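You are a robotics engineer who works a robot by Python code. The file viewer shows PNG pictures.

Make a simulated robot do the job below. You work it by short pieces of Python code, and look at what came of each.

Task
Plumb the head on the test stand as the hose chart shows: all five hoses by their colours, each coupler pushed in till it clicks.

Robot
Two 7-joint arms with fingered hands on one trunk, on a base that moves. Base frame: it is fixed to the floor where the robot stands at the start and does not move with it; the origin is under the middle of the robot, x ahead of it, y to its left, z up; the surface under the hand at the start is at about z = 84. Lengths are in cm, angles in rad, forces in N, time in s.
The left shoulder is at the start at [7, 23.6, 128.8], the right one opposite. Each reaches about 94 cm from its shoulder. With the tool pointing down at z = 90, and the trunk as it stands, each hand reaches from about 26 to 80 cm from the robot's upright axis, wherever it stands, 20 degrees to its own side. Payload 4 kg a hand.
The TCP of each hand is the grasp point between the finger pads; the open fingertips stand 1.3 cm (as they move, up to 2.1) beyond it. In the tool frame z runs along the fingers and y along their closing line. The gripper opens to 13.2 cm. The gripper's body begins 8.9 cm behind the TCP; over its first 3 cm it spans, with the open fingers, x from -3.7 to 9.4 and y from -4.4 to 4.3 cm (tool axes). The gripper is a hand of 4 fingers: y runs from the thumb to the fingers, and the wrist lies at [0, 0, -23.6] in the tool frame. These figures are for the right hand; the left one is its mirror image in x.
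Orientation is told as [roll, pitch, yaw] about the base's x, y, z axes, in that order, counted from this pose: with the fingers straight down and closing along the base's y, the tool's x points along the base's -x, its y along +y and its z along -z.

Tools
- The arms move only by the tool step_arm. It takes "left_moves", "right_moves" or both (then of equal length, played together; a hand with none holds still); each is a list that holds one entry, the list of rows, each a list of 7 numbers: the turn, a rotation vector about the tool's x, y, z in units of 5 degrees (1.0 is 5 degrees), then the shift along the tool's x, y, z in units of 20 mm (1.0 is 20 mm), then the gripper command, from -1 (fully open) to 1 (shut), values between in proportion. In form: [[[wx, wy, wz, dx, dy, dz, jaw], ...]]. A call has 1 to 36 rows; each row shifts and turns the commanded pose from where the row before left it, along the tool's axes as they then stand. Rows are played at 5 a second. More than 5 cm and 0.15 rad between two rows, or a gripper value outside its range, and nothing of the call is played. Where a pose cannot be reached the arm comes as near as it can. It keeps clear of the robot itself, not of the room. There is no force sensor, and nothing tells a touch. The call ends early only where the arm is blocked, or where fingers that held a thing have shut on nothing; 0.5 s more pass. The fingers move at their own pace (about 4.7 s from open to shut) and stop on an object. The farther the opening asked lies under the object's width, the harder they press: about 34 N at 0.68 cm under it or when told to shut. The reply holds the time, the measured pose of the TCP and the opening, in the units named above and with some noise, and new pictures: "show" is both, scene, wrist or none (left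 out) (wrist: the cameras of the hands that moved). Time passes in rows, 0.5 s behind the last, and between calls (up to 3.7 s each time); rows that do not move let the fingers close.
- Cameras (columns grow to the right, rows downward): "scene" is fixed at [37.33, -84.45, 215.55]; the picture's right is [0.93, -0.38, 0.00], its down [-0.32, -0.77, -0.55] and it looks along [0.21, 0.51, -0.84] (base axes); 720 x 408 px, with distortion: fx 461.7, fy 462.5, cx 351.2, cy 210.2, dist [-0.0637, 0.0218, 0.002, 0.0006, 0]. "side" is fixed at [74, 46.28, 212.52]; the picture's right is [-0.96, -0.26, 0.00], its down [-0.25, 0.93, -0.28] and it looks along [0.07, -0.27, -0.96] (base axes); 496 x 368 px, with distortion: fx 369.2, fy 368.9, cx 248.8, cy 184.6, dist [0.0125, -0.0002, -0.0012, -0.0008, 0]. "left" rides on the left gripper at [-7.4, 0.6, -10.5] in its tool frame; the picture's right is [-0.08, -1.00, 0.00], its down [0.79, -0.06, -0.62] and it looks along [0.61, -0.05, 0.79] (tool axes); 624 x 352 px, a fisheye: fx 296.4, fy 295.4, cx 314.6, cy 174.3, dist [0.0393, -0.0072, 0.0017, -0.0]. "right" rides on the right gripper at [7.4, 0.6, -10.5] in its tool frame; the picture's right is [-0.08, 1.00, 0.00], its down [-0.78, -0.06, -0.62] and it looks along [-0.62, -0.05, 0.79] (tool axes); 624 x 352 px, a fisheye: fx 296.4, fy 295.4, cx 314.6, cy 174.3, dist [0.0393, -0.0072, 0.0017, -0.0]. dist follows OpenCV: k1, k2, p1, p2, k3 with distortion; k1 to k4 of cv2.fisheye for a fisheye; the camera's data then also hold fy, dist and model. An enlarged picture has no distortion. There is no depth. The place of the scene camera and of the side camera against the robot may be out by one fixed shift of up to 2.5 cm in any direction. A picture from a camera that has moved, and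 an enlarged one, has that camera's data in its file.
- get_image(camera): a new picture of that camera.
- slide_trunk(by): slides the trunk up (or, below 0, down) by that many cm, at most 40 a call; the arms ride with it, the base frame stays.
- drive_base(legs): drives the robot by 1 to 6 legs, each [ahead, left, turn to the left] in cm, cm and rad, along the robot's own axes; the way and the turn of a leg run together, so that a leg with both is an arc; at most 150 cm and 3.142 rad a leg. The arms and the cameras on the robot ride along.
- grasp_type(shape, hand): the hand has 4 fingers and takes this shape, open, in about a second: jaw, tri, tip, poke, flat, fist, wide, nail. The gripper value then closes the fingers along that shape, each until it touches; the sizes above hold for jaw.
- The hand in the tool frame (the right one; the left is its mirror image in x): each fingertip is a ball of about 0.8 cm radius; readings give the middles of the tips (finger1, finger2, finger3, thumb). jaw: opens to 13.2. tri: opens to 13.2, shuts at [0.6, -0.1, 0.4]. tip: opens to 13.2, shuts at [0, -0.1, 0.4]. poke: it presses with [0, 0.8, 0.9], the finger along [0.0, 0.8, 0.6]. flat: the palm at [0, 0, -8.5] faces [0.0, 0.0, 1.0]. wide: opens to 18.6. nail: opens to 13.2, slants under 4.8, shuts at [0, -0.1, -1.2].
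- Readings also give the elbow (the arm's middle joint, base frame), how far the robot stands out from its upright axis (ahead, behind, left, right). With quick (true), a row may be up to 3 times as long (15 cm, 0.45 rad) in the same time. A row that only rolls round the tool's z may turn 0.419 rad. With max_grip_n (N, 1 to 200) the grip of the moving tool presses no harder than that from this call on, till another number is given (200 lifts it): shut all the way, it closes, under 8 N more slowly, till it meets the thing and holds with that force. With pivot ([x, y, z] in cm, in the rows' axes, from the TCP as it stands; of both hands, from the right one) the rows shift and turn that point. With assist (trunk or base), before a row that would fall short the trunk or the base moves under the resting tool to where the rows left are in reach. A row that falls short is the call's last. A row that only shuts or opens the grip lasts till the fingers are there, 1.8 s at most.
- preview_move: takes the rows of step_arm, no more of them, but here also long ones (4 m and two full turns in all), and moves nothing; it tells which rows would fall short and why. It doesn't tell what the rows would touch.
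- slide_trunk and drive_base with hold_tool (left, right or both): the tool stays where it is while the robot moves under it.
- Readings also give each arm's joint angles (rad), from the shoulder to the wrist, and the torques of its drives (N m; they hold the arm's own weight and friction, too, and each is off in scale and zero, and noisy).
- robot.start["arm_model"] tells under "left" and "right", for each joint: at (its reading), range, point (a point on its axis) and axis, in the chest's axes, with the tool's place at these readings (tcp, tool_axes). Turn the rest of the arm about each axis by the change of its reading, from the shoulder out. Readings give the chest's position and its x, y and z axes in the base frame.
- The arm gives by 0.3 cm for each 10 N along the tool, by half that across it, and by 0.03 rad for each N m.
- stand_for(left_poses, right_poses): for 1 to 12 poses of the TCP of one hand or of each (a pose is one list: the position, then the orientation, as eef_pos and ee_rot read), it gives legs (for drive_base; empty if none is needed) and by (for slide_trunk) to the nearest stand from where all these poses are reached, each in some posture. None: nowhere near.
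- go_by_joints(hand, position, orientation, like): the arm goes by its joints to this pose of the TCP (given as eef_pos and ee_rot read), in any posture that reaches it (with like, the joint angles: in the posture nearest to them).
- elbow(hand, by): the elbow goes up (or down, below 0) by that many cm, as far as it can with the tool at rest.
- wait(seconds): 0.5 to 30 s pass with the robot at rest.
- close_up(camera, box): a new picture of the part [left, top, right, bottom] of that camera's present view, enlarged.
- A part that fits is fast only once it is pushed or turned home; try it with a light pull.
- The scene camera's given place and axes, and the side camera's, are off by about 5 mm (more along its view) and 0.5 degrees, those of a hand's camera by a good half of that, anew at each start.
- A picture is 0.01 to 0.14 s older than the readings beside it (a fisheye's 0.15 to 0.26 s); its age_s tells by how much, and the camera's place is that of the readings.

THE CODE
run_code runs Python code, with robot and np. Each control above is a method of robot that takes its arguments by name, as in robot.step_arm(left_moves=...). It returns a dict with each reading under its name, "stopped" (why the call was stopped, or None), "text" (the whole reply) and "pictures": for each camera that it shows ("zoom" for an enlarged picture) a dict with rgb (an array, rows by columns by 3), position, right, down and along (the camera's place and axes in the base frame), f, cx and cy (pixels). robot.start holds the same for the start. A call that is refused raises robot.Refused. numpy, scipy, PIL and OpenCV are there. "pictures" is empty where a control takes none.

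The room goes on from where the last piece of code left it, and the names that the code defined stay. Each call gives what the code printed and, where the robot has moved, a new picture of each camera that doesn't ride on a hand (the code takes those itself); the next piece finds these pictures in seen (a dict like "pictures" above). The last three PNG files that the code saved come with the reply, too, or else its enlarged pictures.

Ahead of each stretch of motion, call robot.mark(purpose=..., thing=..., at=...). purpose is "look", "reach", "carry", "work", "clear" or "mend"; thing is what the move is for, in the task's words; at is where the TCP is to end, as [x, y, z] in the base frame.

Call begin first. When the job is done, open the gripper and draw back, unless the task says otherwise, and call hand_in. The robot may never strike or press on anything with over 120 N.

Request:
begin()

```text
The code runs in /workdir/runs/start0.
time: 0.0
left_eef_pos: [44.71, 19.23, 121.07]
left_ee_rot: [-0.002, 0.0, 0.0]
left_width: 13.16
left_shape: jaw
left_fingertips: [[-2.28, 7.35, 0.53], [0.02, 7.42, 0.48], [2.29, 7.46, 0.54], [0.0, -7.56, 0.43]]
left_joint angles: [2.477, 0.654, -1.977, 2.002, -1.461, 0.703, -1.902]
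left_joint torques: [14.21, -3.89, 6.4, -4.91, 0.07, -0.1, 0.38]
left_elbow: [26.29, 42.52, 151.07]
right_eef_pos: [55.42, -15.98, 124.01]
right_ee_rot: [0.0, 0.002, 0.0]
right_width: 13.2
right_shape: jaw
right_fingertips: [[2.28, 7.37, 0.44], [0.01, 7.36, 0.51], [-2.23, 7.44, 0.57], [0.07, -7.44, 0.39]]
right_joint angles: [2.426, 0.339, -2.147, 1.47, -1.461, 0.806, 0.937]
right_joint torques: [18.65, 0.3, 5.02, -4.95, 0.17, 0.0, 0.29]
right_elbow: [30.79, -32.69, 153.03]
trunk travel left (down, up): [-76.7, 17.3]
robot x, y, heading: [0.13, 0.04, -0.002]
stands out: [60.9, 28.8, 50.1, 40.8]
chest position: [0.38, 0.06, 128.75]
chest axes: [[1.0, 0.0, -0.0034], [0.0, 1.0, -0.0004], [0.0034, 0.0004, 1.0]]
at 0 s; pictures: scene, side
```

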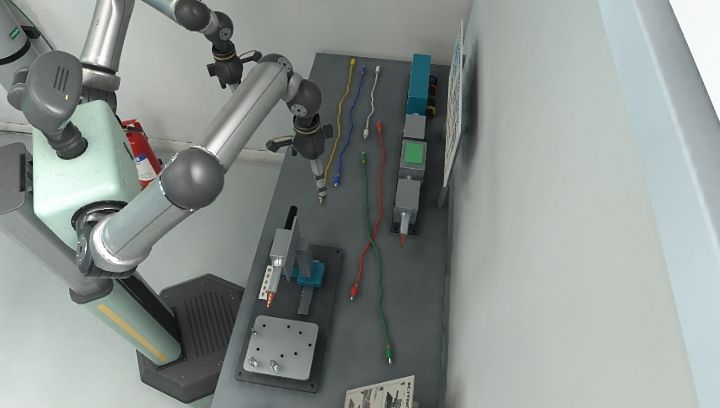

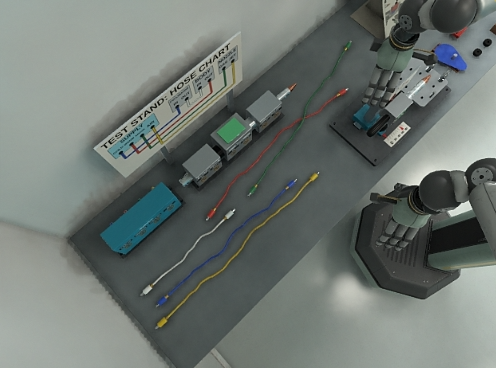

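```python
from PIL import Image
import cv2
def save(p,name):
    Image.fromarray(p['rgb']).save(name)
print(robot.start.keys())
print(robot.start['arm_model'])
r=robot.close_up(camera='side',box=[85,25,255,185]); save(r['pictures']['zoom'],'a.png'); print(r['text'])
print({k:v for k,v in r['pictures']['zoom'].items() if k!='rgb'}, r['pictures']['zoom']['rgb'].shape)
r=robot.close_up(camera='side',box=[90,170,200,270]); save(r['pictures']['zoom'],'b.png')
r=robot.close_up(camera='side',box=[170,70,310,200]); save(r['pictures']['zoom'],'c.png')
```

```text
dict_keys(['stopped', 'text', 'time', 'left_eef_pos', 'left_ee_rot', 'left_width', 'left_shape', 'left_fingertips', 'left_joint angles', 'left_joint torques', 'left_elbow', 'right_eef_pos', 'right_ee_rot', 'right_width', 'right_shape', 'right_fingertips', 'right_joint angles', 'right_joint torques', 'right_elbow', 'trunk travel left (down, up)', 'robot x, y, heading', 'stands out', 'chest position', 'chest axes', 'pictures', 'arm_model'])
{'left': {'at': [2.47575, 0.65415, -1.97728, 2.00119, -1.46084, 0.70354, -1.90293], 'range': [[-1.15192, 2.96706], [-0.40143, 2.56563], [-2.56563, 2.56563], [0.03491, 2.51327], [-1.46608, 1.46608], [-2.00713, 2.00713], [-3.00197, 3.00197]], 'point': [[6.56, 16.18, 0.06], [6.56, 23.51, 0.06], [11.65, 29.84, 6.58], [25.57, 42.35, 22.42], [38.81, 17.46, 22.17], [43.64, 19.12, 16.22], [43.67, 19.12, 10.72]], 'axis': [[0.0, -1.0, -0.0004], [-0.7885, -0.0002, 0.615], [-0.488, -0.6083, -0.6259], [0.5763, 0.314, -0.7545], [-0.717, -0.2487, -0.6512], [-0.3265, 0.9452, -0.0014], [-0.0058, -0.0005, 1.0]], 'slides': [False, False, False, False, False, False, False], 'tcp': [43.78, 19.13, -7.42], 'tool_axes': [[-1.0, -0.0005, -0.0058], [-0.0005, 1.0, 0.0005], [0.0058, 0.0005, -1.0]]}, 'right': {'at':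 [2.42653, 0.33772, -2.14623, 1.47027, -1.46084, 0.80669, 0.93777], 'range': [[-1.15192, 2.96706], [-0.40143, 2.56563], [-2.56563, 2.56563], [0.03491, 2.51327], [-1.46608, 1.46608], [-2.00713, 2.00713], [-3.00197, 3.00197]], 'point': [[6.56, -16.27, 0.04], [6.56, -23.6, 0.04], [12.98, -27.05, 7.49], [29.83, -32.63, 24.4], [49.85, -12.78, 24.66], [54.44, -16.14, 19.25], [54.48, -16.14, 13.75]], 'axis': [[0.0, -1.0, -0.0004], [0.7573, 0.0002, -0.6531], [0.6162, -0.3316, 0.7144], [-0.5176, 0.5132, 0.6846], [0.5535, -0.4093, 0.7253], [0.5918, 0.8061, 0.0033], [0.0058, -0.0001, -1.0]], 'slides': [False, False, False, False, False, False, False], 'tcp': [54.58, -16.14, -4.38], 'tool_axes': [[-1.0, 0.0003, -0.0058], [0.0003, 1.0, -0.0001], [0.0058, -0.0001, -1.0]]}}
2.31 times; it has an f, cx and cy of its own
{'position': array([ 74.  ,  46.28, 212.52]), 'right': array([-0.9645, -0.264 ,  0.    ]), 'down': array([-0.2537,  0.9268, -0.2768]), 'along': array([ 0.0731, -0.267 , -0.9609]), 'f': 853.1, 'cx': 429.4, 'cy': 367.6, 'age_s': 0.082} (369, 496, 3)
at 0 s; pictures: a.png, b.png, c.png
```

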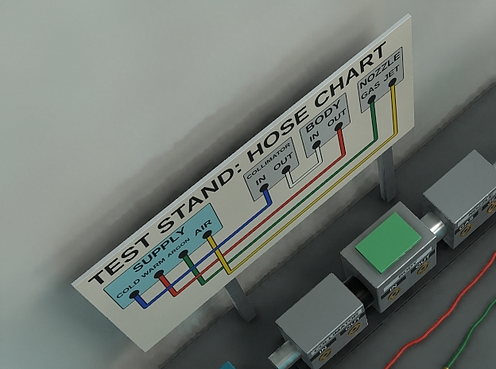

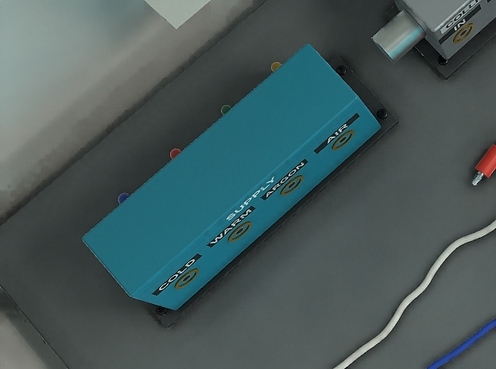

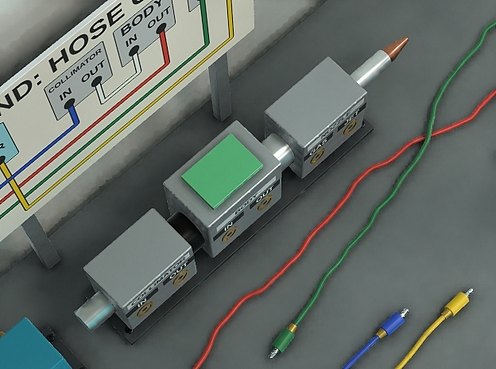

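```python
def zoom(cam,box,name=None,scale=1):
    r=robot.close_up(camera=cam,box=list(map(float,box))); p=r['pictures']['zoom']
    if name:
        im=p['rgb']
        if scale!=1: im=cv2.resize(im,None,fx=scale,fy=scale,interpolation=cv2.INTER_CUBIC)
        Image.fromarray(im).save(name)
    return p
def zc(cam,u,v,w=None):
    W,H={'side':(496,368),'scene':(720,408),'left':(624,352),'right':(624,352)}[cam]
    if w is None: w=W/6
    h=w*H/W
    l=min(max(u-w/2,0),W-w); t=min(max(v-h/2,0),H-h)
    return zoom(cam,[l,t,l+w,t+h])
def mosaic(ps,name,cols=2):
    ims=[p['rgb'] if isinstance(p,dict) else p for p in ps]
    h=max(i.shape[0] for i in ims); w=max(i.shape[1] for i in ims)
    rows=(len(ims)+cols-1)//cols
    M=np.zeros((rows*h,cols*w,3),np.uint8)
    for k,i in enumerate(ims): M[(k//cols)*h:(k//cols)*h+i.shape[0],(k%cols)*w:(k%cols)*w+i.shape[1]]=i
    Image.fromarray(M).save(name); print(name,'tile',w,h)
A=[zc('side',135,140),zc('side',205,85),zc('side',205,165),zc('side',255,125)]
mosaic(A,'a.png')
l=robot.get_image(camera='left')['pictures']['left']; r_=robot.get_image(camera='right')['pictures']['right']
mosaic([l,r_],'b.png')
print({k:v for k,v in l.items() if k!='rgb'})
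print({k:v for k,v in robot.start['pictures']['side'].items() if k!='rgb'})
print({k:v for k,v in robot.start['pictures']['scene'].items() if k!='rgb'})
p=zoom('scene',[220,40,560,240],'c.png',1.5)
```

```text
a.png tile 496 369
b.png tile 624 352
{'position': array([ 52.08,  19.75, 131.57]), 'right': array([ 7.870e-02, -9.969e-01, -8.000e-04]), 'down': array([-0.7842, -0.0623,  0.6174]), 'along': array([-0.6155, -0.048 , -0.7867]), 'f': 296.4, 'cx': 314.6, 'cy': 174.3, 'fy': 295.4, 'dist': array([ 0.0393, -0.0072,  0.0017, -0.    ]), 'model': 'fisheye', 'age_s': 0.24}
{'position': array([ 74.  ,  46.28, 212.52]), 'right': array([-0.9645, -0.264 ,  0.    ]), 'down': array([-0.2537,  0.9268, -0.2768]), 'along': array([ 0.0731, -0.267 , -0.9609]), 'f': 369.2, 'cx': 248.8, 'cy': 184.6, 'fy': 368.9, 'dist': array([ 0.0125, -0.0002, -0.0012, -0.0008,  0.    ]), 'model': 'radial', 'age_s': 0.082}
{'position': array([ 37.33, -84.45, 215.55]), 'right': array([ 0.9251, -0.3797,  0.    ]), 'down': array([-0.3178, -0.7744, -0.5471]), 'along': array([ 0.2077,  0.5061, -0.8371]), 'f': 461.7, 'cx': 351.2, 'cy': 210.2, 'fy': 462.5, 'dist': array([-0.0637,  0.0218,  0.002 ,  0.0006,  0.    ]), 'model': 'radial', 'age_s': 0.066}
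at 0 s; pictures: a.png, b.png, c.png
```

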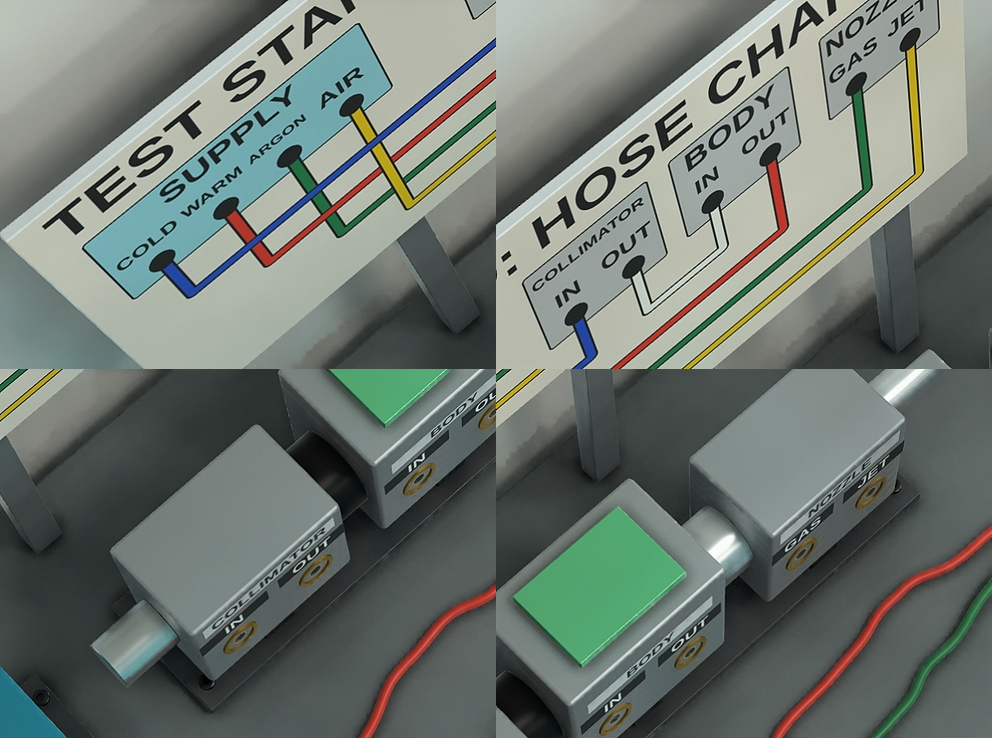

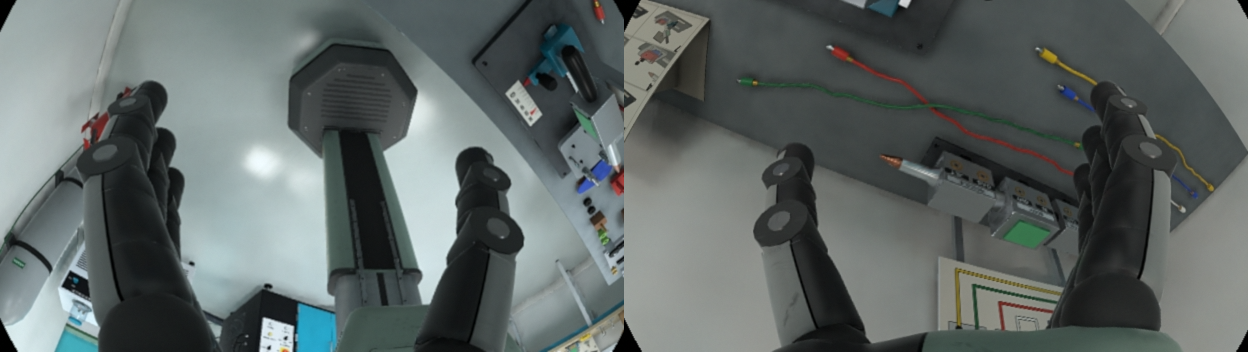

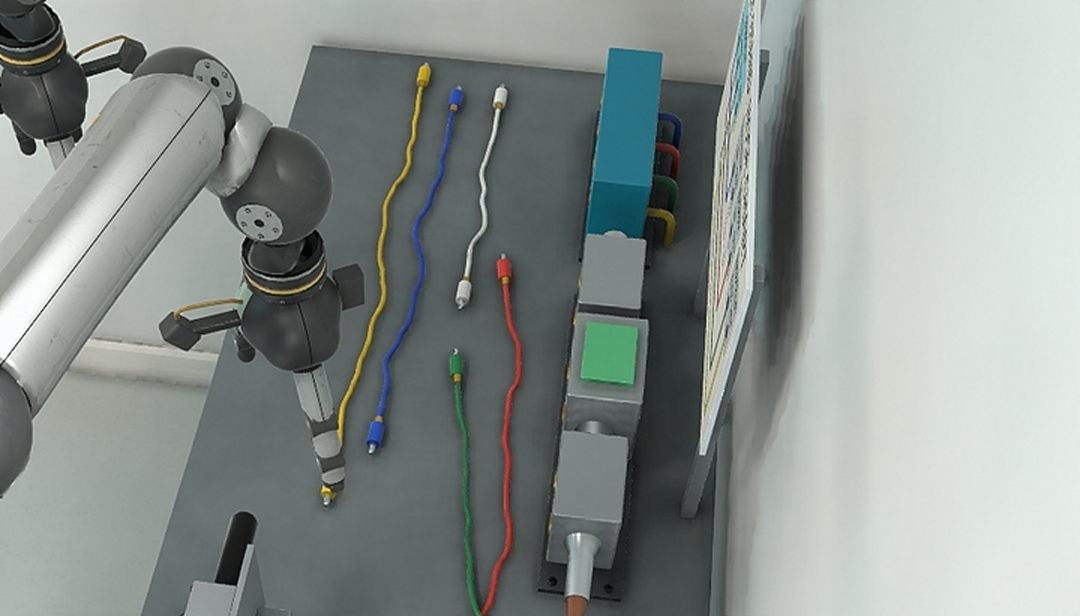

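```python
def ray(p,u,v):
    K=np.array([[p['f'],0,p['cx']],[0,p.get('fy',p['f']),p['cy']],[0,0,1.]])
    pt=np.array([[[u,v]]],float)
    if p.get('model')=='fisheye': x=cv2.fisheye.undistortPoints(pt,K,np.array(p['dist'],float))[0,0]
    elif 'dist' in p: x=cv2.undistortPoints(pt,K,np.array(p['dist'],float))[0,0]
    else: x=np.array([(u-K[0,2])/K[0,0],(v-K[1,2])/K[1,1]])
    d=x[0]*np.array(p['right'])+x[1]*np.array(p['down'])+np.array(p['along'])
    return np.array(p['position'],float),d/np.linalg.norm(d)
def proj(p,X):
    X=np.atleast_2d(np.array(X,float))-p['position']
    c=np.stack([X@p['right'],X@p['down'],X@p['along']],1)
    K=np.array([[p['f'],0,p['cx']],[0,p.get('fy',p['f']),p['cy']],[0,0,1.]])
    if p.get('model')=='fisheye': q=cv2.fisheye.projectPoints(c[None],np.zeros(3),np.zeros(3),K,np.array(p['dist'],float))[0][0]
    else: q=cv2.projectPoints(c,np.zeros(3),np.zeros(3),K,np.array(p.get('dist',np.zeros(5)),float))[0][:,0]
    return q
def onz(p,u,v,z):
    o,d=ray(p,u,v); return o+d*(z-o[2])/d[2]
def tri(rs):
    A=np.zeros((3,3));b=np.zeros(3)
    for o,d in rs:
        M=np.eye(3)-np.outer(d,d);A+=M;b+=M@o
    X=np.linalg.solve(A,b)
    return X,[round(float(np.linalg.norm(np.cross(X-o,d))),2) for o,d in rs]
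np.set_printoptions(precision=2,suppress=True,linewidth=160)
side0=robot.start['pictures']['side'];scene0=robot.start['pictures']['scene']
S=[zc('side',158,305),zc('side',230,203),zc('side',300,180),zc('side',345,70)]
mosaic(S,'a.png')
C=[zc('scene',365,72),zc('scene',370,140),zc('scene',335,190),zc('scene',370,328,140)]
mosaic(C,'b.png')
```

```text
a.png tile 496 369
b.png tile 720 411
at 0 s; pictures: a.png, b.png
```

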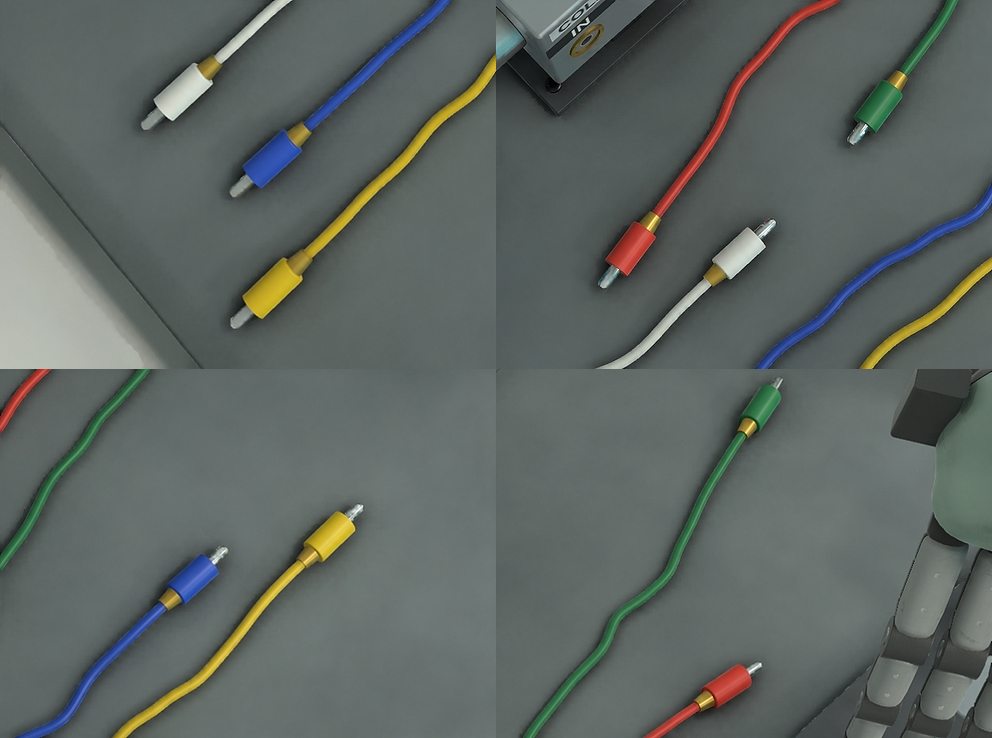

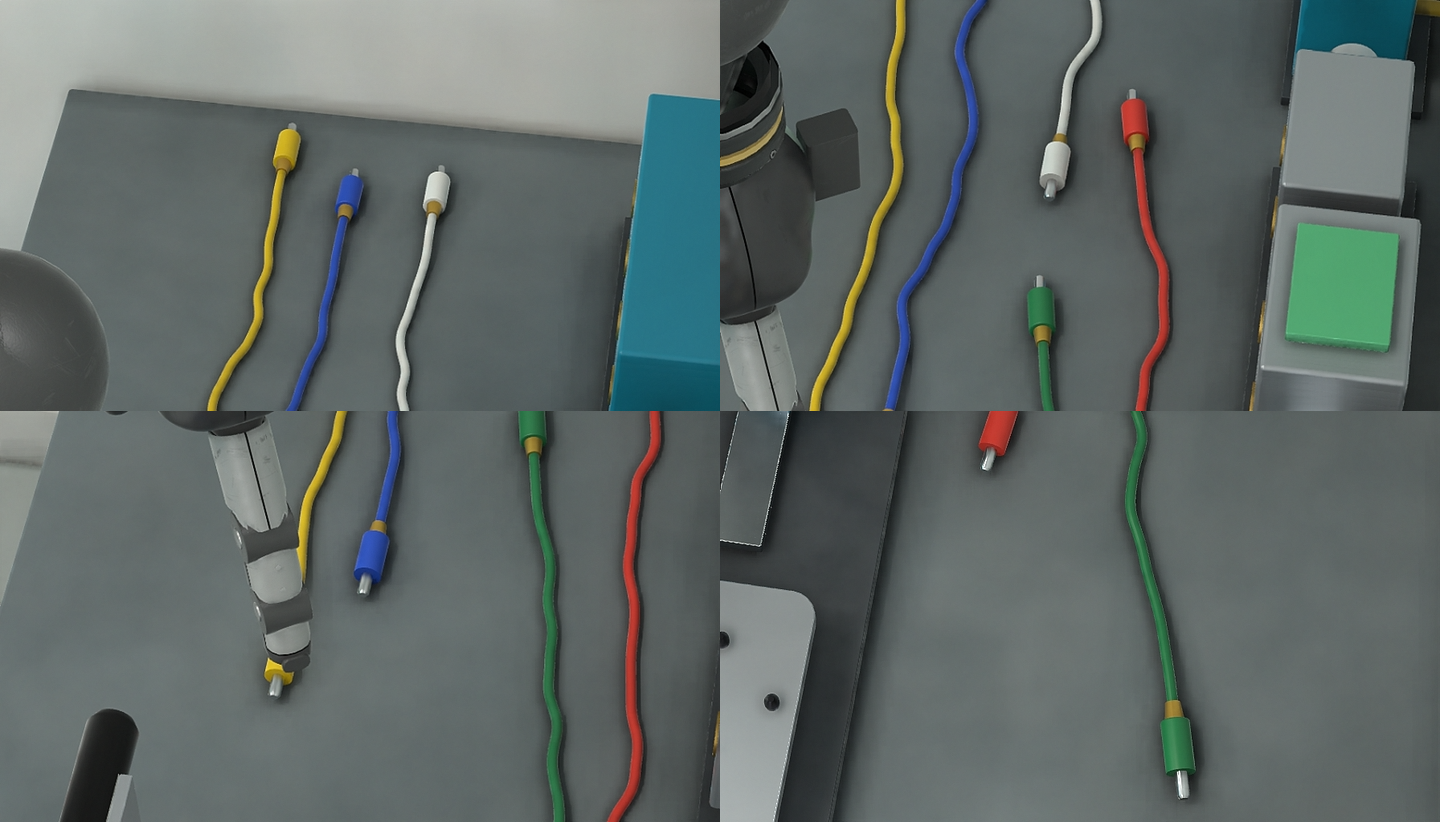

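```python
R0=[zc('right',165,65,130),zc('right',440,70,110),zc('right',345,180,110),zc('right',420,210,110)]
mosaic(R0,'a.png')
def T(ps,u,v,cols=2):
    h,w=ps[0]['rgb'].shape[:2]
    k=int(v//h)*cols+int(u//w); return ps[k],u%w,v%h
def rr(ps,u,v,cols=2): return ray(*T(ps,u,v,cols))
pairs={'wL':((184,91),(437,189)),'bL':((272,158),(349,193)),'yL':((272,287),(286,148)),'rL':((630,248),(1135,119)),'wR':((739,253),(1055,164)),'gL':((879,106),(1041,309)),'bR':((193,578),(372,555)),'gR':((762,404),(1178,744)),'yRtip':((361,508),(275,695)),'rRtip':((760,665),(986,467))}
for k,(a,b) in pairs.items(): print(k,*tri([rr(S,*a),rr(C,*b)]))
```

```text
a.png tile 624 624
wL [106.29  54.51  86.89] [0.2, 0.2]
bL [100.48  56.56  86.81] [0.15, 0.15]
yL [98.31 62.81 86.7 ] [0.1, 0.1]
rL [93.56 24.88 86.83] [0.14, 0.14]
wR [87.42 23.46 86.63] [0.14, 0.14]
gL [81.92 12.85 86.81] [0.16, 0.16]
bR [69.38  7.16 86.69] [0.15, 0.15]
gR [ 60.93 -54.46  86.98] [0.12, 0.12]
yRtip [60.75  0.2  86.51] [0.19, 0.19]
rRtip [ 57.34 -35.61  86.61] [0.19, 0.19]
at 0 s; pictures: a.png
```

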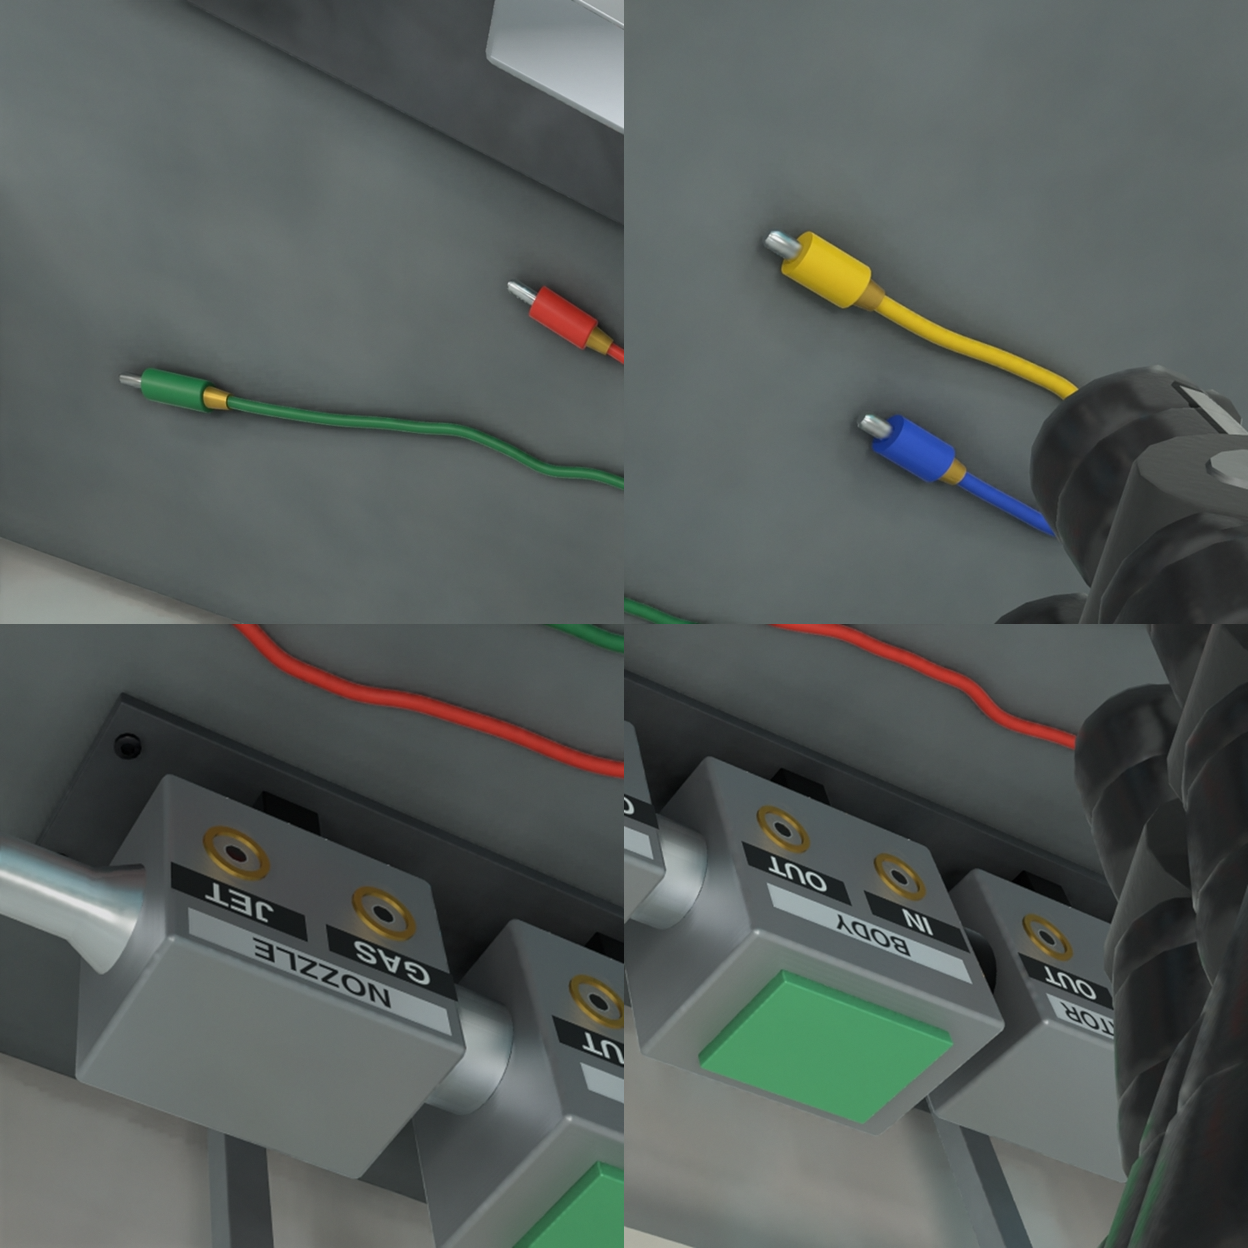

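```python
P2=[zc('side',148,215)]
mosaic(P2,'a.png',1)
for k,a,b in [('JET',(871,492),(236,853)),('GAS',(801,554),(383,913)),('BOUT',(690,652),(783,829)),('BIN',(419,479),(899,876)),('COUT',(316,571),(1046,937))]:
    print(k,*tri([rr(A,*a),rr(R0,*b)]))
# shift estimate
rs=[]
for k,b in [('gR',(174,389)),('bR',(914,449)),('yRtip',(768,238)),('rRtip',(509,286))]:
    X,_=tri([rr(S,*pairs[k][0]),rr(C,*pairs[k][1])]); o,d=rr(R0,*b); rs.append((o-X,d))
print(tri(rs))
F=[zc('side',378,90),zc('side',398,230)]
G=[zc('scene',315,170,140),zc('scene',230,75)]
mosaic(F,'b.png');mosaic(G,'c.png')
for h in ['right','left']:
    from scipy.spatial.transform import Rotation as Rot
    R=Rot.from_euler('xyz',robot.start[h+'_ee_rot']).as_matrix()@np.diag([-1,1,-1.])
    tips=np.array(robot.start[h+'_eef_pos'])+np.array(robot.start[h+'_fingertips'])@R.T
    i=0 if h=='right' else 1
    print(h,proj(F[i],tips),proj(G[i],tips))
```

```text
a.png tile 496 369
JET [ 80.4  -15.    91.27] [0.36, 0.36]
GAS [ 83.46 -10.1   91.04] [0.33, 0.33]
BOUT [88.19 -2.34 90.9 ] [0.32, 0.32]
BIN [91.32  2.8  90.74] [0.3, 0.3]
COUT [95.56  9.76 90.6 ] [0.25, 0.25]
(array([ 0.24,  0.13, -2.08]), [0.16, 0.08, 0.07, 0.18])
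b.png tile 496 369
c.png tile 720 411
right [[252.02 279.66]
 [200.98 268.12]
 [150.54 258.44]
 [259.57 -11.  ]] [[264.56 145.02]
 [307.48 132.87]
 [348.85 119.62]
 [408.91 355.32]]
left [[109.1  251.24]
 [164.34 267.49]
 [218.26 283.23]
 [222.42 -70.34]] [[428.49 280.11]
 [384.13 290.25]
 [340.66 302.34]
 [461.42 487.25]]
at 0 s; pictures: a.png, b.png, c.png
```

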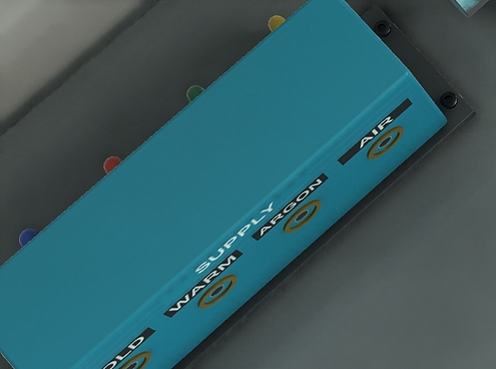

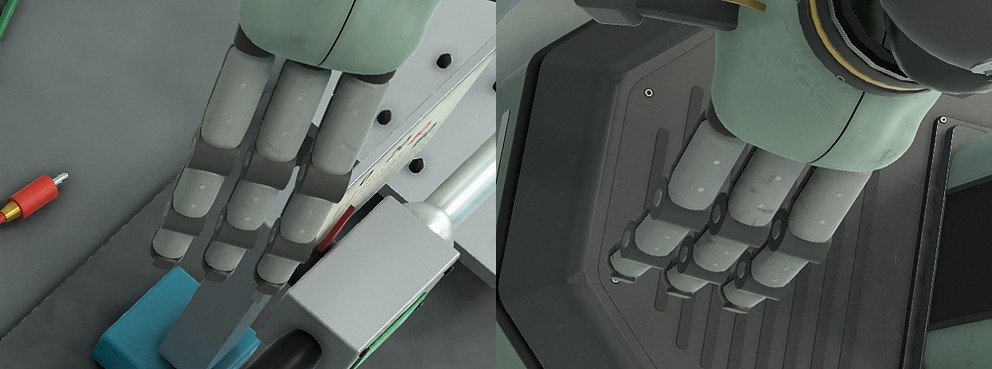

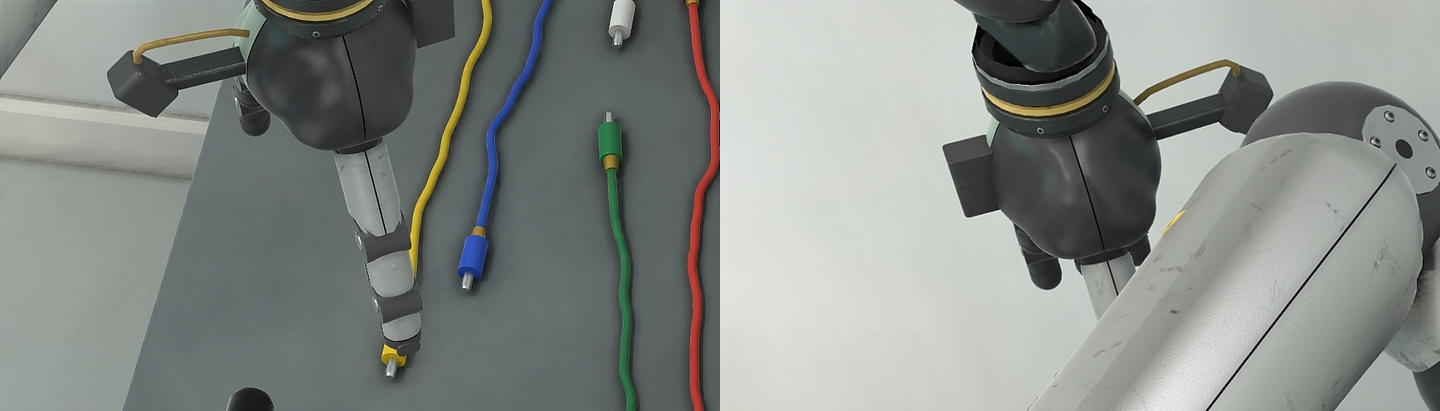

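```python
SH=np.array([0.24,0.13,-2.08])
def fx(p):
    q=dict(p); q['position']=p['position']+SH; return q
# table edges
c0=onz(fx(C[0]),70,90,83.8); c1=onz(fx(C[0]),640,144,83.8); c2=onz(fx(scene0),211,407,83.8)
print(c0,c1,c2,np.degrees(np.arctan2(*(c0-c2)[:2])),np.degrees(np.arctan2(*(c1-c0)[1::-1])))
th=-np.radians(31.6)
E=np.array([np.cos(th),np.sin(th),0]);Tt=np.array([-np.sin(th),np.cos(th),0]);Z=np.array([0,0,1.])
def toT(X): X=np.array(X,float); return np.stack([X@E,X@Tt,X[...,2]],-1)
def frT(x): x=np.array(x,float); return x[...,0:1]*E+x[...,1:2]*Tt+x[...,2:3]*Z
def topview(p,name,z=84.3,er=(0,110),tr=(-50,130),s=7):
    ee,tt=np.meshgrid(np.arange(er[1],er[0],-1/s),np.arange(tr[1],tr[0],-1/s),indexing='ij')
    X=frT(np.stack([ee,tt,ee*0+z],-1)).reshape(-1,3)
    q=proj(p,X).reshape(*ee.shape,2).astype(np.float32)
    im=cv2.remap(p['rgb'],q[...,0],q[...,1],cv2.INTER_CUBIC)
    for t in range(tr[0],tr[1],10):
        x=int((tr[1]-t)*s); cv2.line(im,(x,0),(x,8),(255,255,0)); cv2.putText(im,str(t),(x-10,22),0,0.45,(255,255,0))
        for e in range(er[0],er[1],10): cv2.circle(im,(x,int((er[1]-e)*s)),1,(255,255,0),-1)
    for e in range(er[0],er[1],10):
        y=int((er[1]-e)*s); cv2.putText(im,str(e),(2,y+4),0,0.45,(255,255,0))
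    Image.fromarray(im).save(name)
topview(fx(side0),'a.png');topview(fx(scene0),'b.png')
print(toT(c0),toT(c2))
for u,v in [(30,133),(200,152),(275,163),(150,190)]: print('floor',toT(onz(fx(scene0),u,v,0)))
for u,v in [(355,262),(362,210),(380,287),(420,298),(458,285)]: print('base',onz(fx(side0),u,v,10))
```

```text
[86.87 75.81 83.8 ] [122.78  54.6   83.8 ] [ 11.63 -49.38  83.8 ] 31.00961216701017 -30.57215222485319
[ 34.27 110.09  83.8 ] [ 35.78 -35.96  83.8 ]
floor [-159.51  110.97    0.  ]
floor [-43.84 112.42   0.  ]
floor [  3.61 111.25  -0.  ]
floor [-63.01  80.66   0.  ]
base [23.59 17.21 10.  ]
base [ 25.15 -11.68  10.  ]
base [ 8.61 26.4  10.  ]
base [-12.24  26.36  10.  ]
base [-30.39  14.62  10.  ]
at 0 s; pictures: a.png, b.png
```

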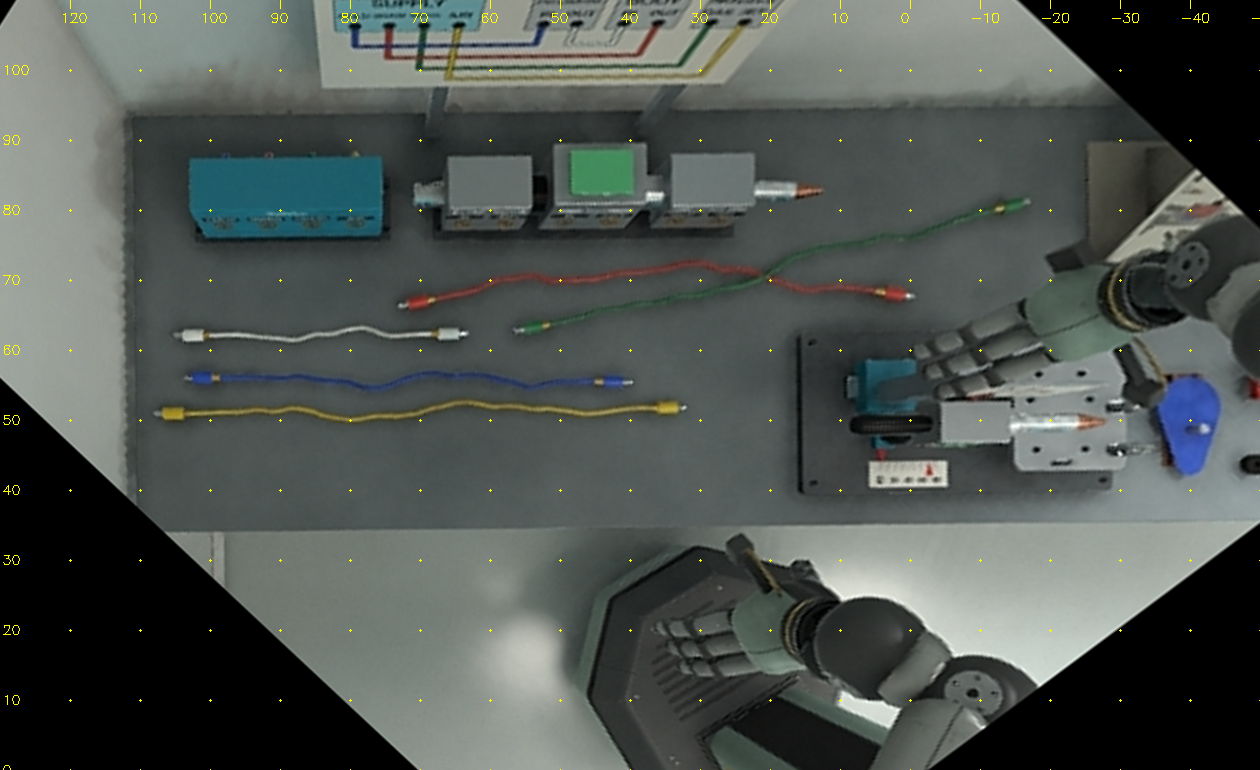

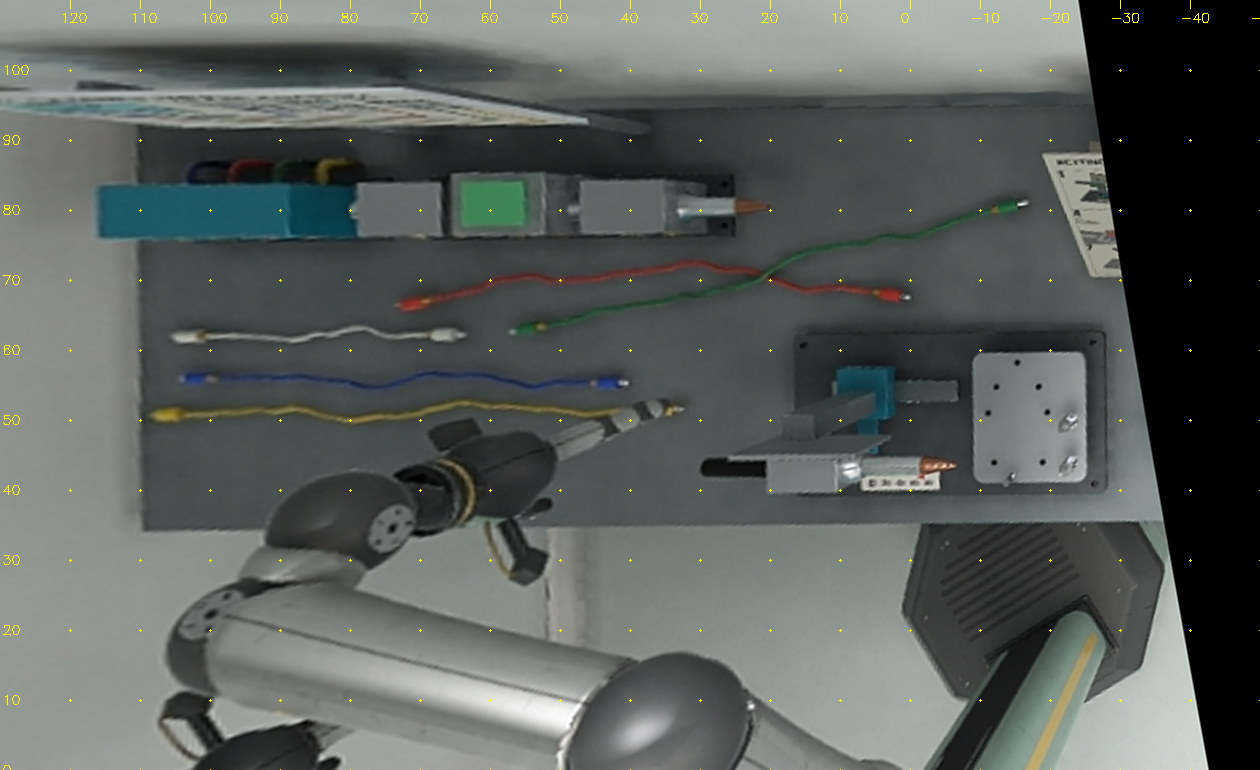

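```python
th=-np.radians(31.0)
E=np.array([np.cos(th),np.sin(th),0]);Tt=np.array([-np.sin(th),np.cos(th),0])
robot.mark(purpose='reach',thing='red hose coupler',at=[59.5,-33.2,85.2])
r=robot.grasp_type(shape='tip',hand='right'); print(r['text']); last=r
F=[zc('side',380,85),zc('side',400,50)]
G=[zc('scene',312,165,160)]
mosaic(F,'a.png');mosaic(G,'b.png',1)
save(robot.get_image(camera='right')['pictures']['right'],'c.png')
```

```text
time: 0.9
left_eef_pos: [44.72, 19.22, 121.1]
left_ee_rot: [-0.002, 0.0, 0.0]
left_width: 13.16
left_shape: jaw
left_fingertips: [[-2.28, 7.35, 0.53], [0.02, 7.42, 0.48], [2.29, 7.46, 0.54], [0.0, -7.56, 0.43]]
left_joint angles: [2.475, 0.653, -1.977, 2.0, -1.461, 0.705, -1.904]
left_joint torques: [14.46, -3.9, 6.47, -4.95, 0.09, -0.1, 0.38]
left_elbow: [26.29, 42.52, 151.07]
right_eef_pos: [55.44, -15.99, 124.05]
right_ee_rot: [-0.002, 0.002, 0.0]
right_width: 13.21
right_shape: tip
right_fingertips: [[2.26, 10.0, -0.93], [0.01, 7.36, 0.51], [-2.32, 9.94, -0.99], [0.0, -7.59, 0.45]]
right_joint angles: [2.426, 0.335, -2.149, 1.468, -1.463, 0.808, 0.934]
right_joint torques: [18.39, 0.43, 5.39, -5.73, 0.22, 0.01, 0.33]
right_elbow: [30.43, -32.54, 153.13]
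trunk travel left (down, up): [-76.7, 17.3]
robot x, y, heading: [0.13, 0.04, -0.002]
stands out: [60.9, 28.8, 50.1, 40.7]
chest position: [0.38, 0.05, 128.75]
chest axes: [[1.0, 0.0, -0.0034], [0.0, 1.0, -0.0003], [0.0034, 0.0003, 1.0]]
a.png tile 496 369
b.png tile 720 411
at 1 s; pictures: scene, side, a.png, b.png, c.png
```

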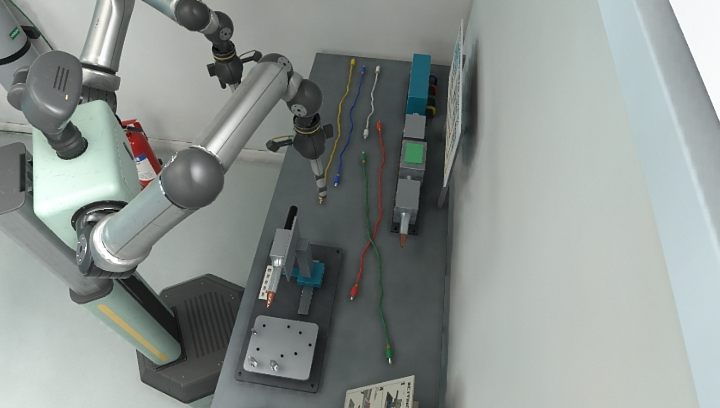

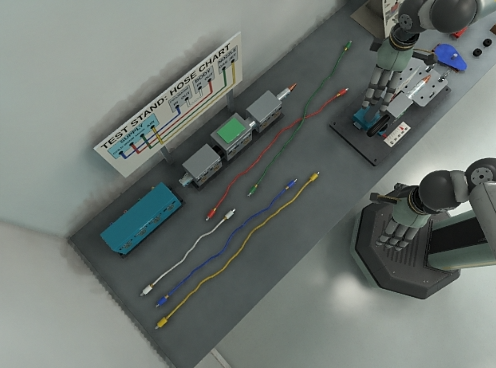

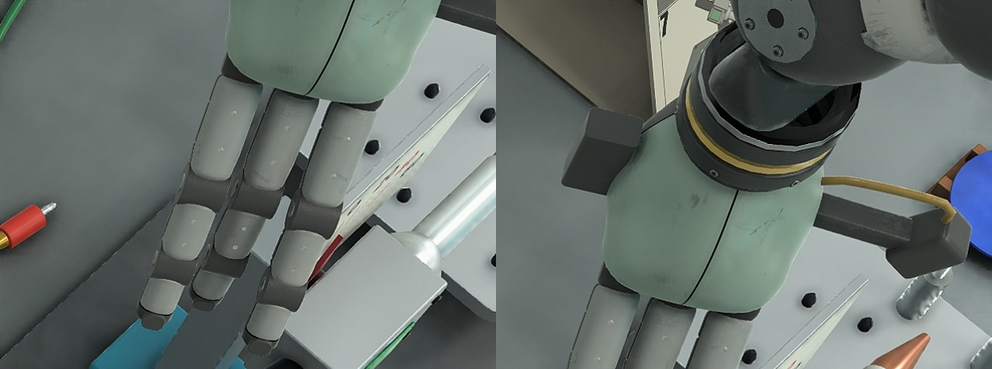

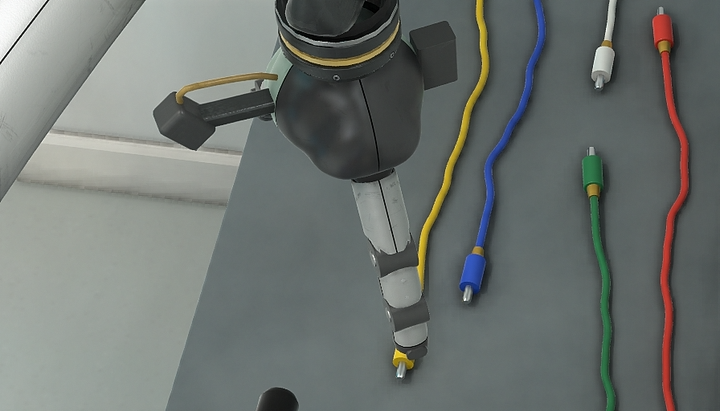

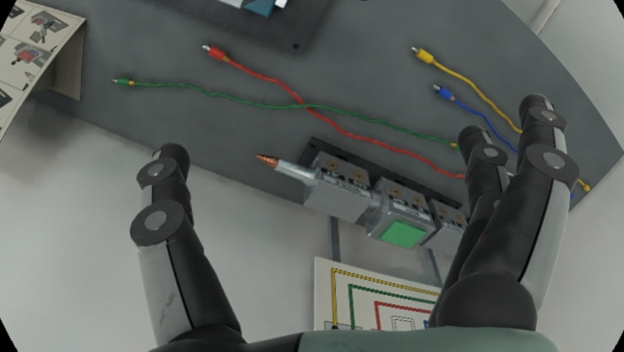

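```python
from scipy.optimize import least_squares
R00=np.diag([-1,1,-1.])
def Rof(rpy): return Rot.from_euler('xyz',rpy).as_matrix()@R00
def rpyof(R): return Rot.from_matrix(R@R00).as_euler('xyz')
def rv(v): return Rot.from_rotvec(v).as_matrix()
AM=robot.start['arm_model']
def fk(h,q):
    m=AM[h]; R=np.eye(3); p=np.zeros(3); pts=[]
    for i in range(7):
        a=np.array(m['axis'][i]);a/=np.linalg.norm(a); c=np.array(m['point'][i])
        pts.append(R@c+p)
        Ri=rv(a*(q[i]-m['at'][i])); p=p+R@(c-Ri@c); R=R@Ri
    return R@np.array(m['tcp'])+p, R@np.array(m['tool_axes']).T, np.array(pts)
def ik(h,P,R,q0,w=0.02):
    rg=np.array(AM[h]['range']); q0=np.clip(q0,rg[:,0]+1e-3,rg[:,1]-1e-3)
    def f(q):
        p,Rq,_=fk(h,q); return np.r_[(p-P),30*Rot.from_matrix(Rq.T@R).as_rotvec(),w*(q-q0)]
    s=least_squares(f,q0,bounds=(rg[:,0],rg[:,1]))
    return s.x,np.linalg.norm(s.fun[:6])
def Rgrasp(h,d,al=36,roll=5):
    # d: nipple direction; tool z leans toward d; camera behind; roll lifts the idle fingers
    d=np.array(d,float); d/=np.linalg.norm(d); a=np.radians(al)
    l=np.cross(Z,d); l/=np.linalg.norm(l); u=np.cross(d,l)
    y=l if h=='right' else -l
    r=np.radians(roll); y2=y*np.cos(r)+u*np.sin(r); u2=u*np.cos(r)-y*np.sin(r)
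    z=d*np.sin(a)-u2*np.cos(a)
    return np.stack([np.cross(y2,z),y2,z],1)
def dirT(deg): return E*np.cos(np.radians(deg))+Tt*np.sin(np.radians(deg))
poses={'right':[('rR',(68,2,85.5),-95),('gR',(80.5,-14.6,85.5),-78),('BOUT',(74,44,92),0),('GAS',(74,35,92),0),('BIN',(74,50,92),0),('wR',(62,66,85.5),-90),('bR',(55.5,42.5,85.5),-90),('CIN',(74,64,92),0),('yR',(52,35,85.5),-90)],
'left':[('rL',(67,70.5,85.5),100),('gL',(63,54,85.5),100),('WARM',(74,91,92),0),('COLD',(74,97,92),0),('wL',(62,103,85.5),90),('yL',(51,105.5,85.5),90),('COUT',(74,58,92),0)]}
def test(se,st,hd=0,dz=0):
    Rb=rv(Z*(th+np.radians(hd))); pb=frT([se,st,128.75+dz])
    for h in poses:
        for n,x,a in poses[h]:
            q,e=ik(h,Rb.T@(frT(x)-pb),Rb.T@Rgrasp(h,dirT(a)),np.array(AM[h]['at']))
            print(h,n,round(e,2),q,'elbow',toT(Rb@fk(h,q)[2][3]+pb))
test(3,30);print();test(3,48)
```

```text
right rR 0.0 [ 1.47 -0.07 -2.45  0.62 -1.38  0.17  2.45] elbow [ 43.66  10.9  123.03]
right gR 2.94 [ 1.35  0.1  -2.57  0.22 -0.99  0.23  1.88] elbow [ 42.92   4.72 118.73]
right BOUT 0.0 [ 1.64 -0.35 -2.26  0.88 -0.82 -0.11  1.41] elbow [ 41.49  20.44 129.21]
right GAS 0.0 [ 1.71 -0.07 -2.22  1.22 -0.78 -0.25  1.39] elbow [ 43.94  11.47 131.8 ]
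right BIN 0.0 [ 1.23 -0.4  -1.26  0.51 -0.76 -0.84  0.38] elbow [ 38.94  22.73 119.48]
right wR 23.04 [ 0.71 -0.4  -1.11  1.01 -0.   -1.73  1.  ] elbow [ 30.76  22.58 106.31]
right bR 10.72 [ 1.52 -0.4  -2.07  0.99 -1.47  0.02  2.98] elbow [ 40.37  22.51 125.97]
right CIN 8.83 [ 1.04 -0.4  -1.16  0.73 -0.4  -0.98  0.06] elbow [ 36.86  22.63 114.37]
right yR 6.11 [ 1.57 -0.4  -2.21  1.07 -1.47  0.17  3.  ] elbow [ 40.55  22.3  126.95]
left rL 13.74 [ 1.72  0.22 -2.57  1.5  -1.26 -0.16 -3.  ] elbow [ 43.82  59.42 131.51]
left gL 7.44 [ 1.76 -0.05 -2.57  1.43 -1.2   0.15 -3.  ] elbow [ 44.03  49.94 132.73]
left WARM 42.32 [ 1.12  0.61 -2.57  1.26 -1.47 -2.01 -3.  ] elbow [ 34.98  71.94 113.63]
left COLD 43.95 [ 1.07  0.64 -2.57  1.18 -1.47 -2.01 -3.  ] elbow [ 33.71  72.98 112.87]
left wL 26.28 [ 1.54  0.68 -2.57  1.58 -1.47 -0.84 -3.  ] elbow [ 37.56  74.03 125.5 ]
left yL 23.49 [ 1.48  0.83 -2.57  1.66 -1.47 -0.95 -3.  ] elbow [ 34.03  77.9  124.05]
left COUT 30.46 [ 1.99 -0.18 -2.57  2.34 -1.47 -0.85 -3.  ] elbow [ 41.49  45.46 140.29]

right rR 0.0 [ 1.52  0.3  -2.4   0.76 -1.24  0.    2.27] elbow [ 43.23  16.26 124.72]
right gR 5.51 [ 1.33  0.36 -2.57  0.2  -0.76  0.26  1.75] elbow [ 41.12  13.87 118.3 ]
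right BOUT 0.0 [ 1.75  0.16 -2.24  1.42 -0.71 -0.32  1.3 ] elbow [ 44.03  21.18 133.06]
right GAS 0.0 [ 1.77  0.38 -2.28  1.53 -0.62 -0.33  1.16] elbow [ 42.36  13.57 133.6 ]
right BIN 0.0 [ 1.72  0.01 -2.23  1.29 -0.75 -0.28  1.37] elbow [ 44.19  26.65 132.32]
right wR 15.14 [ 1.4  -0.4  -1.85  0.75 -1.47 -0.27  2.73] elbow [ 39.79  40.76 122.88]
right bR 0.5 [ 1.57 -0.4  -2.4   1.01 -1.47  0.26  2.95] elbow [ 40.72  39.93 126.7 ]
right CIN 0.0 [ 1.59 -0.4  -2.22  0.76 -0.85 -0.11  1.35] elbow [ 40.6   40.27 127.73]
right yR 2.09 [ 1.61 -0.19 -2.33  1.29 -1.47  0.14  3.  ] elbow [ 43.34  33.05 128.1 ]
left rL 9.7 [ 1.75 -0.08 -2.57  1.35 -1.19  0.16 -3.  ] elbow [ 43.95  66.95 132.38]
left gL 7.25 [ 1.73 -0.39 -2.57  1.14 -1.19  0.43 -3.  ] elbow [ 41.13  56.88 131.16]
left WARM 37.63 [ 2.04 -0.04 -2.57  2.42 -1.47 -0.79 -3.  ] elbow [ 41.62  68.37 142.16]
left COLD 41.12 [ 2.05  0.02 -2.57  2.43 -1.47 -0.77 -3.  ] elbow [ 41.56  70.42 142.63]
left wL 17.75 [ 1.65  0.48 -2.57  1.7  -1.43 -0.58 -3.  ] elbow [ 41.27  86.02 128.84]
left yL 13.94 [ 1.64  0.65 -2.57  1.88 -1.47 -0.68 -3.  ] elbow [ 38.29  91.26 128.15]
left COUT 26.0 [ 1.93 -0.38 -2.57  2.18 -1.47 -0.9  -3.  ] elbow [ 40.13  57.14 137.48]
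at 1 s; pictures: none, as the robot has not moved
```

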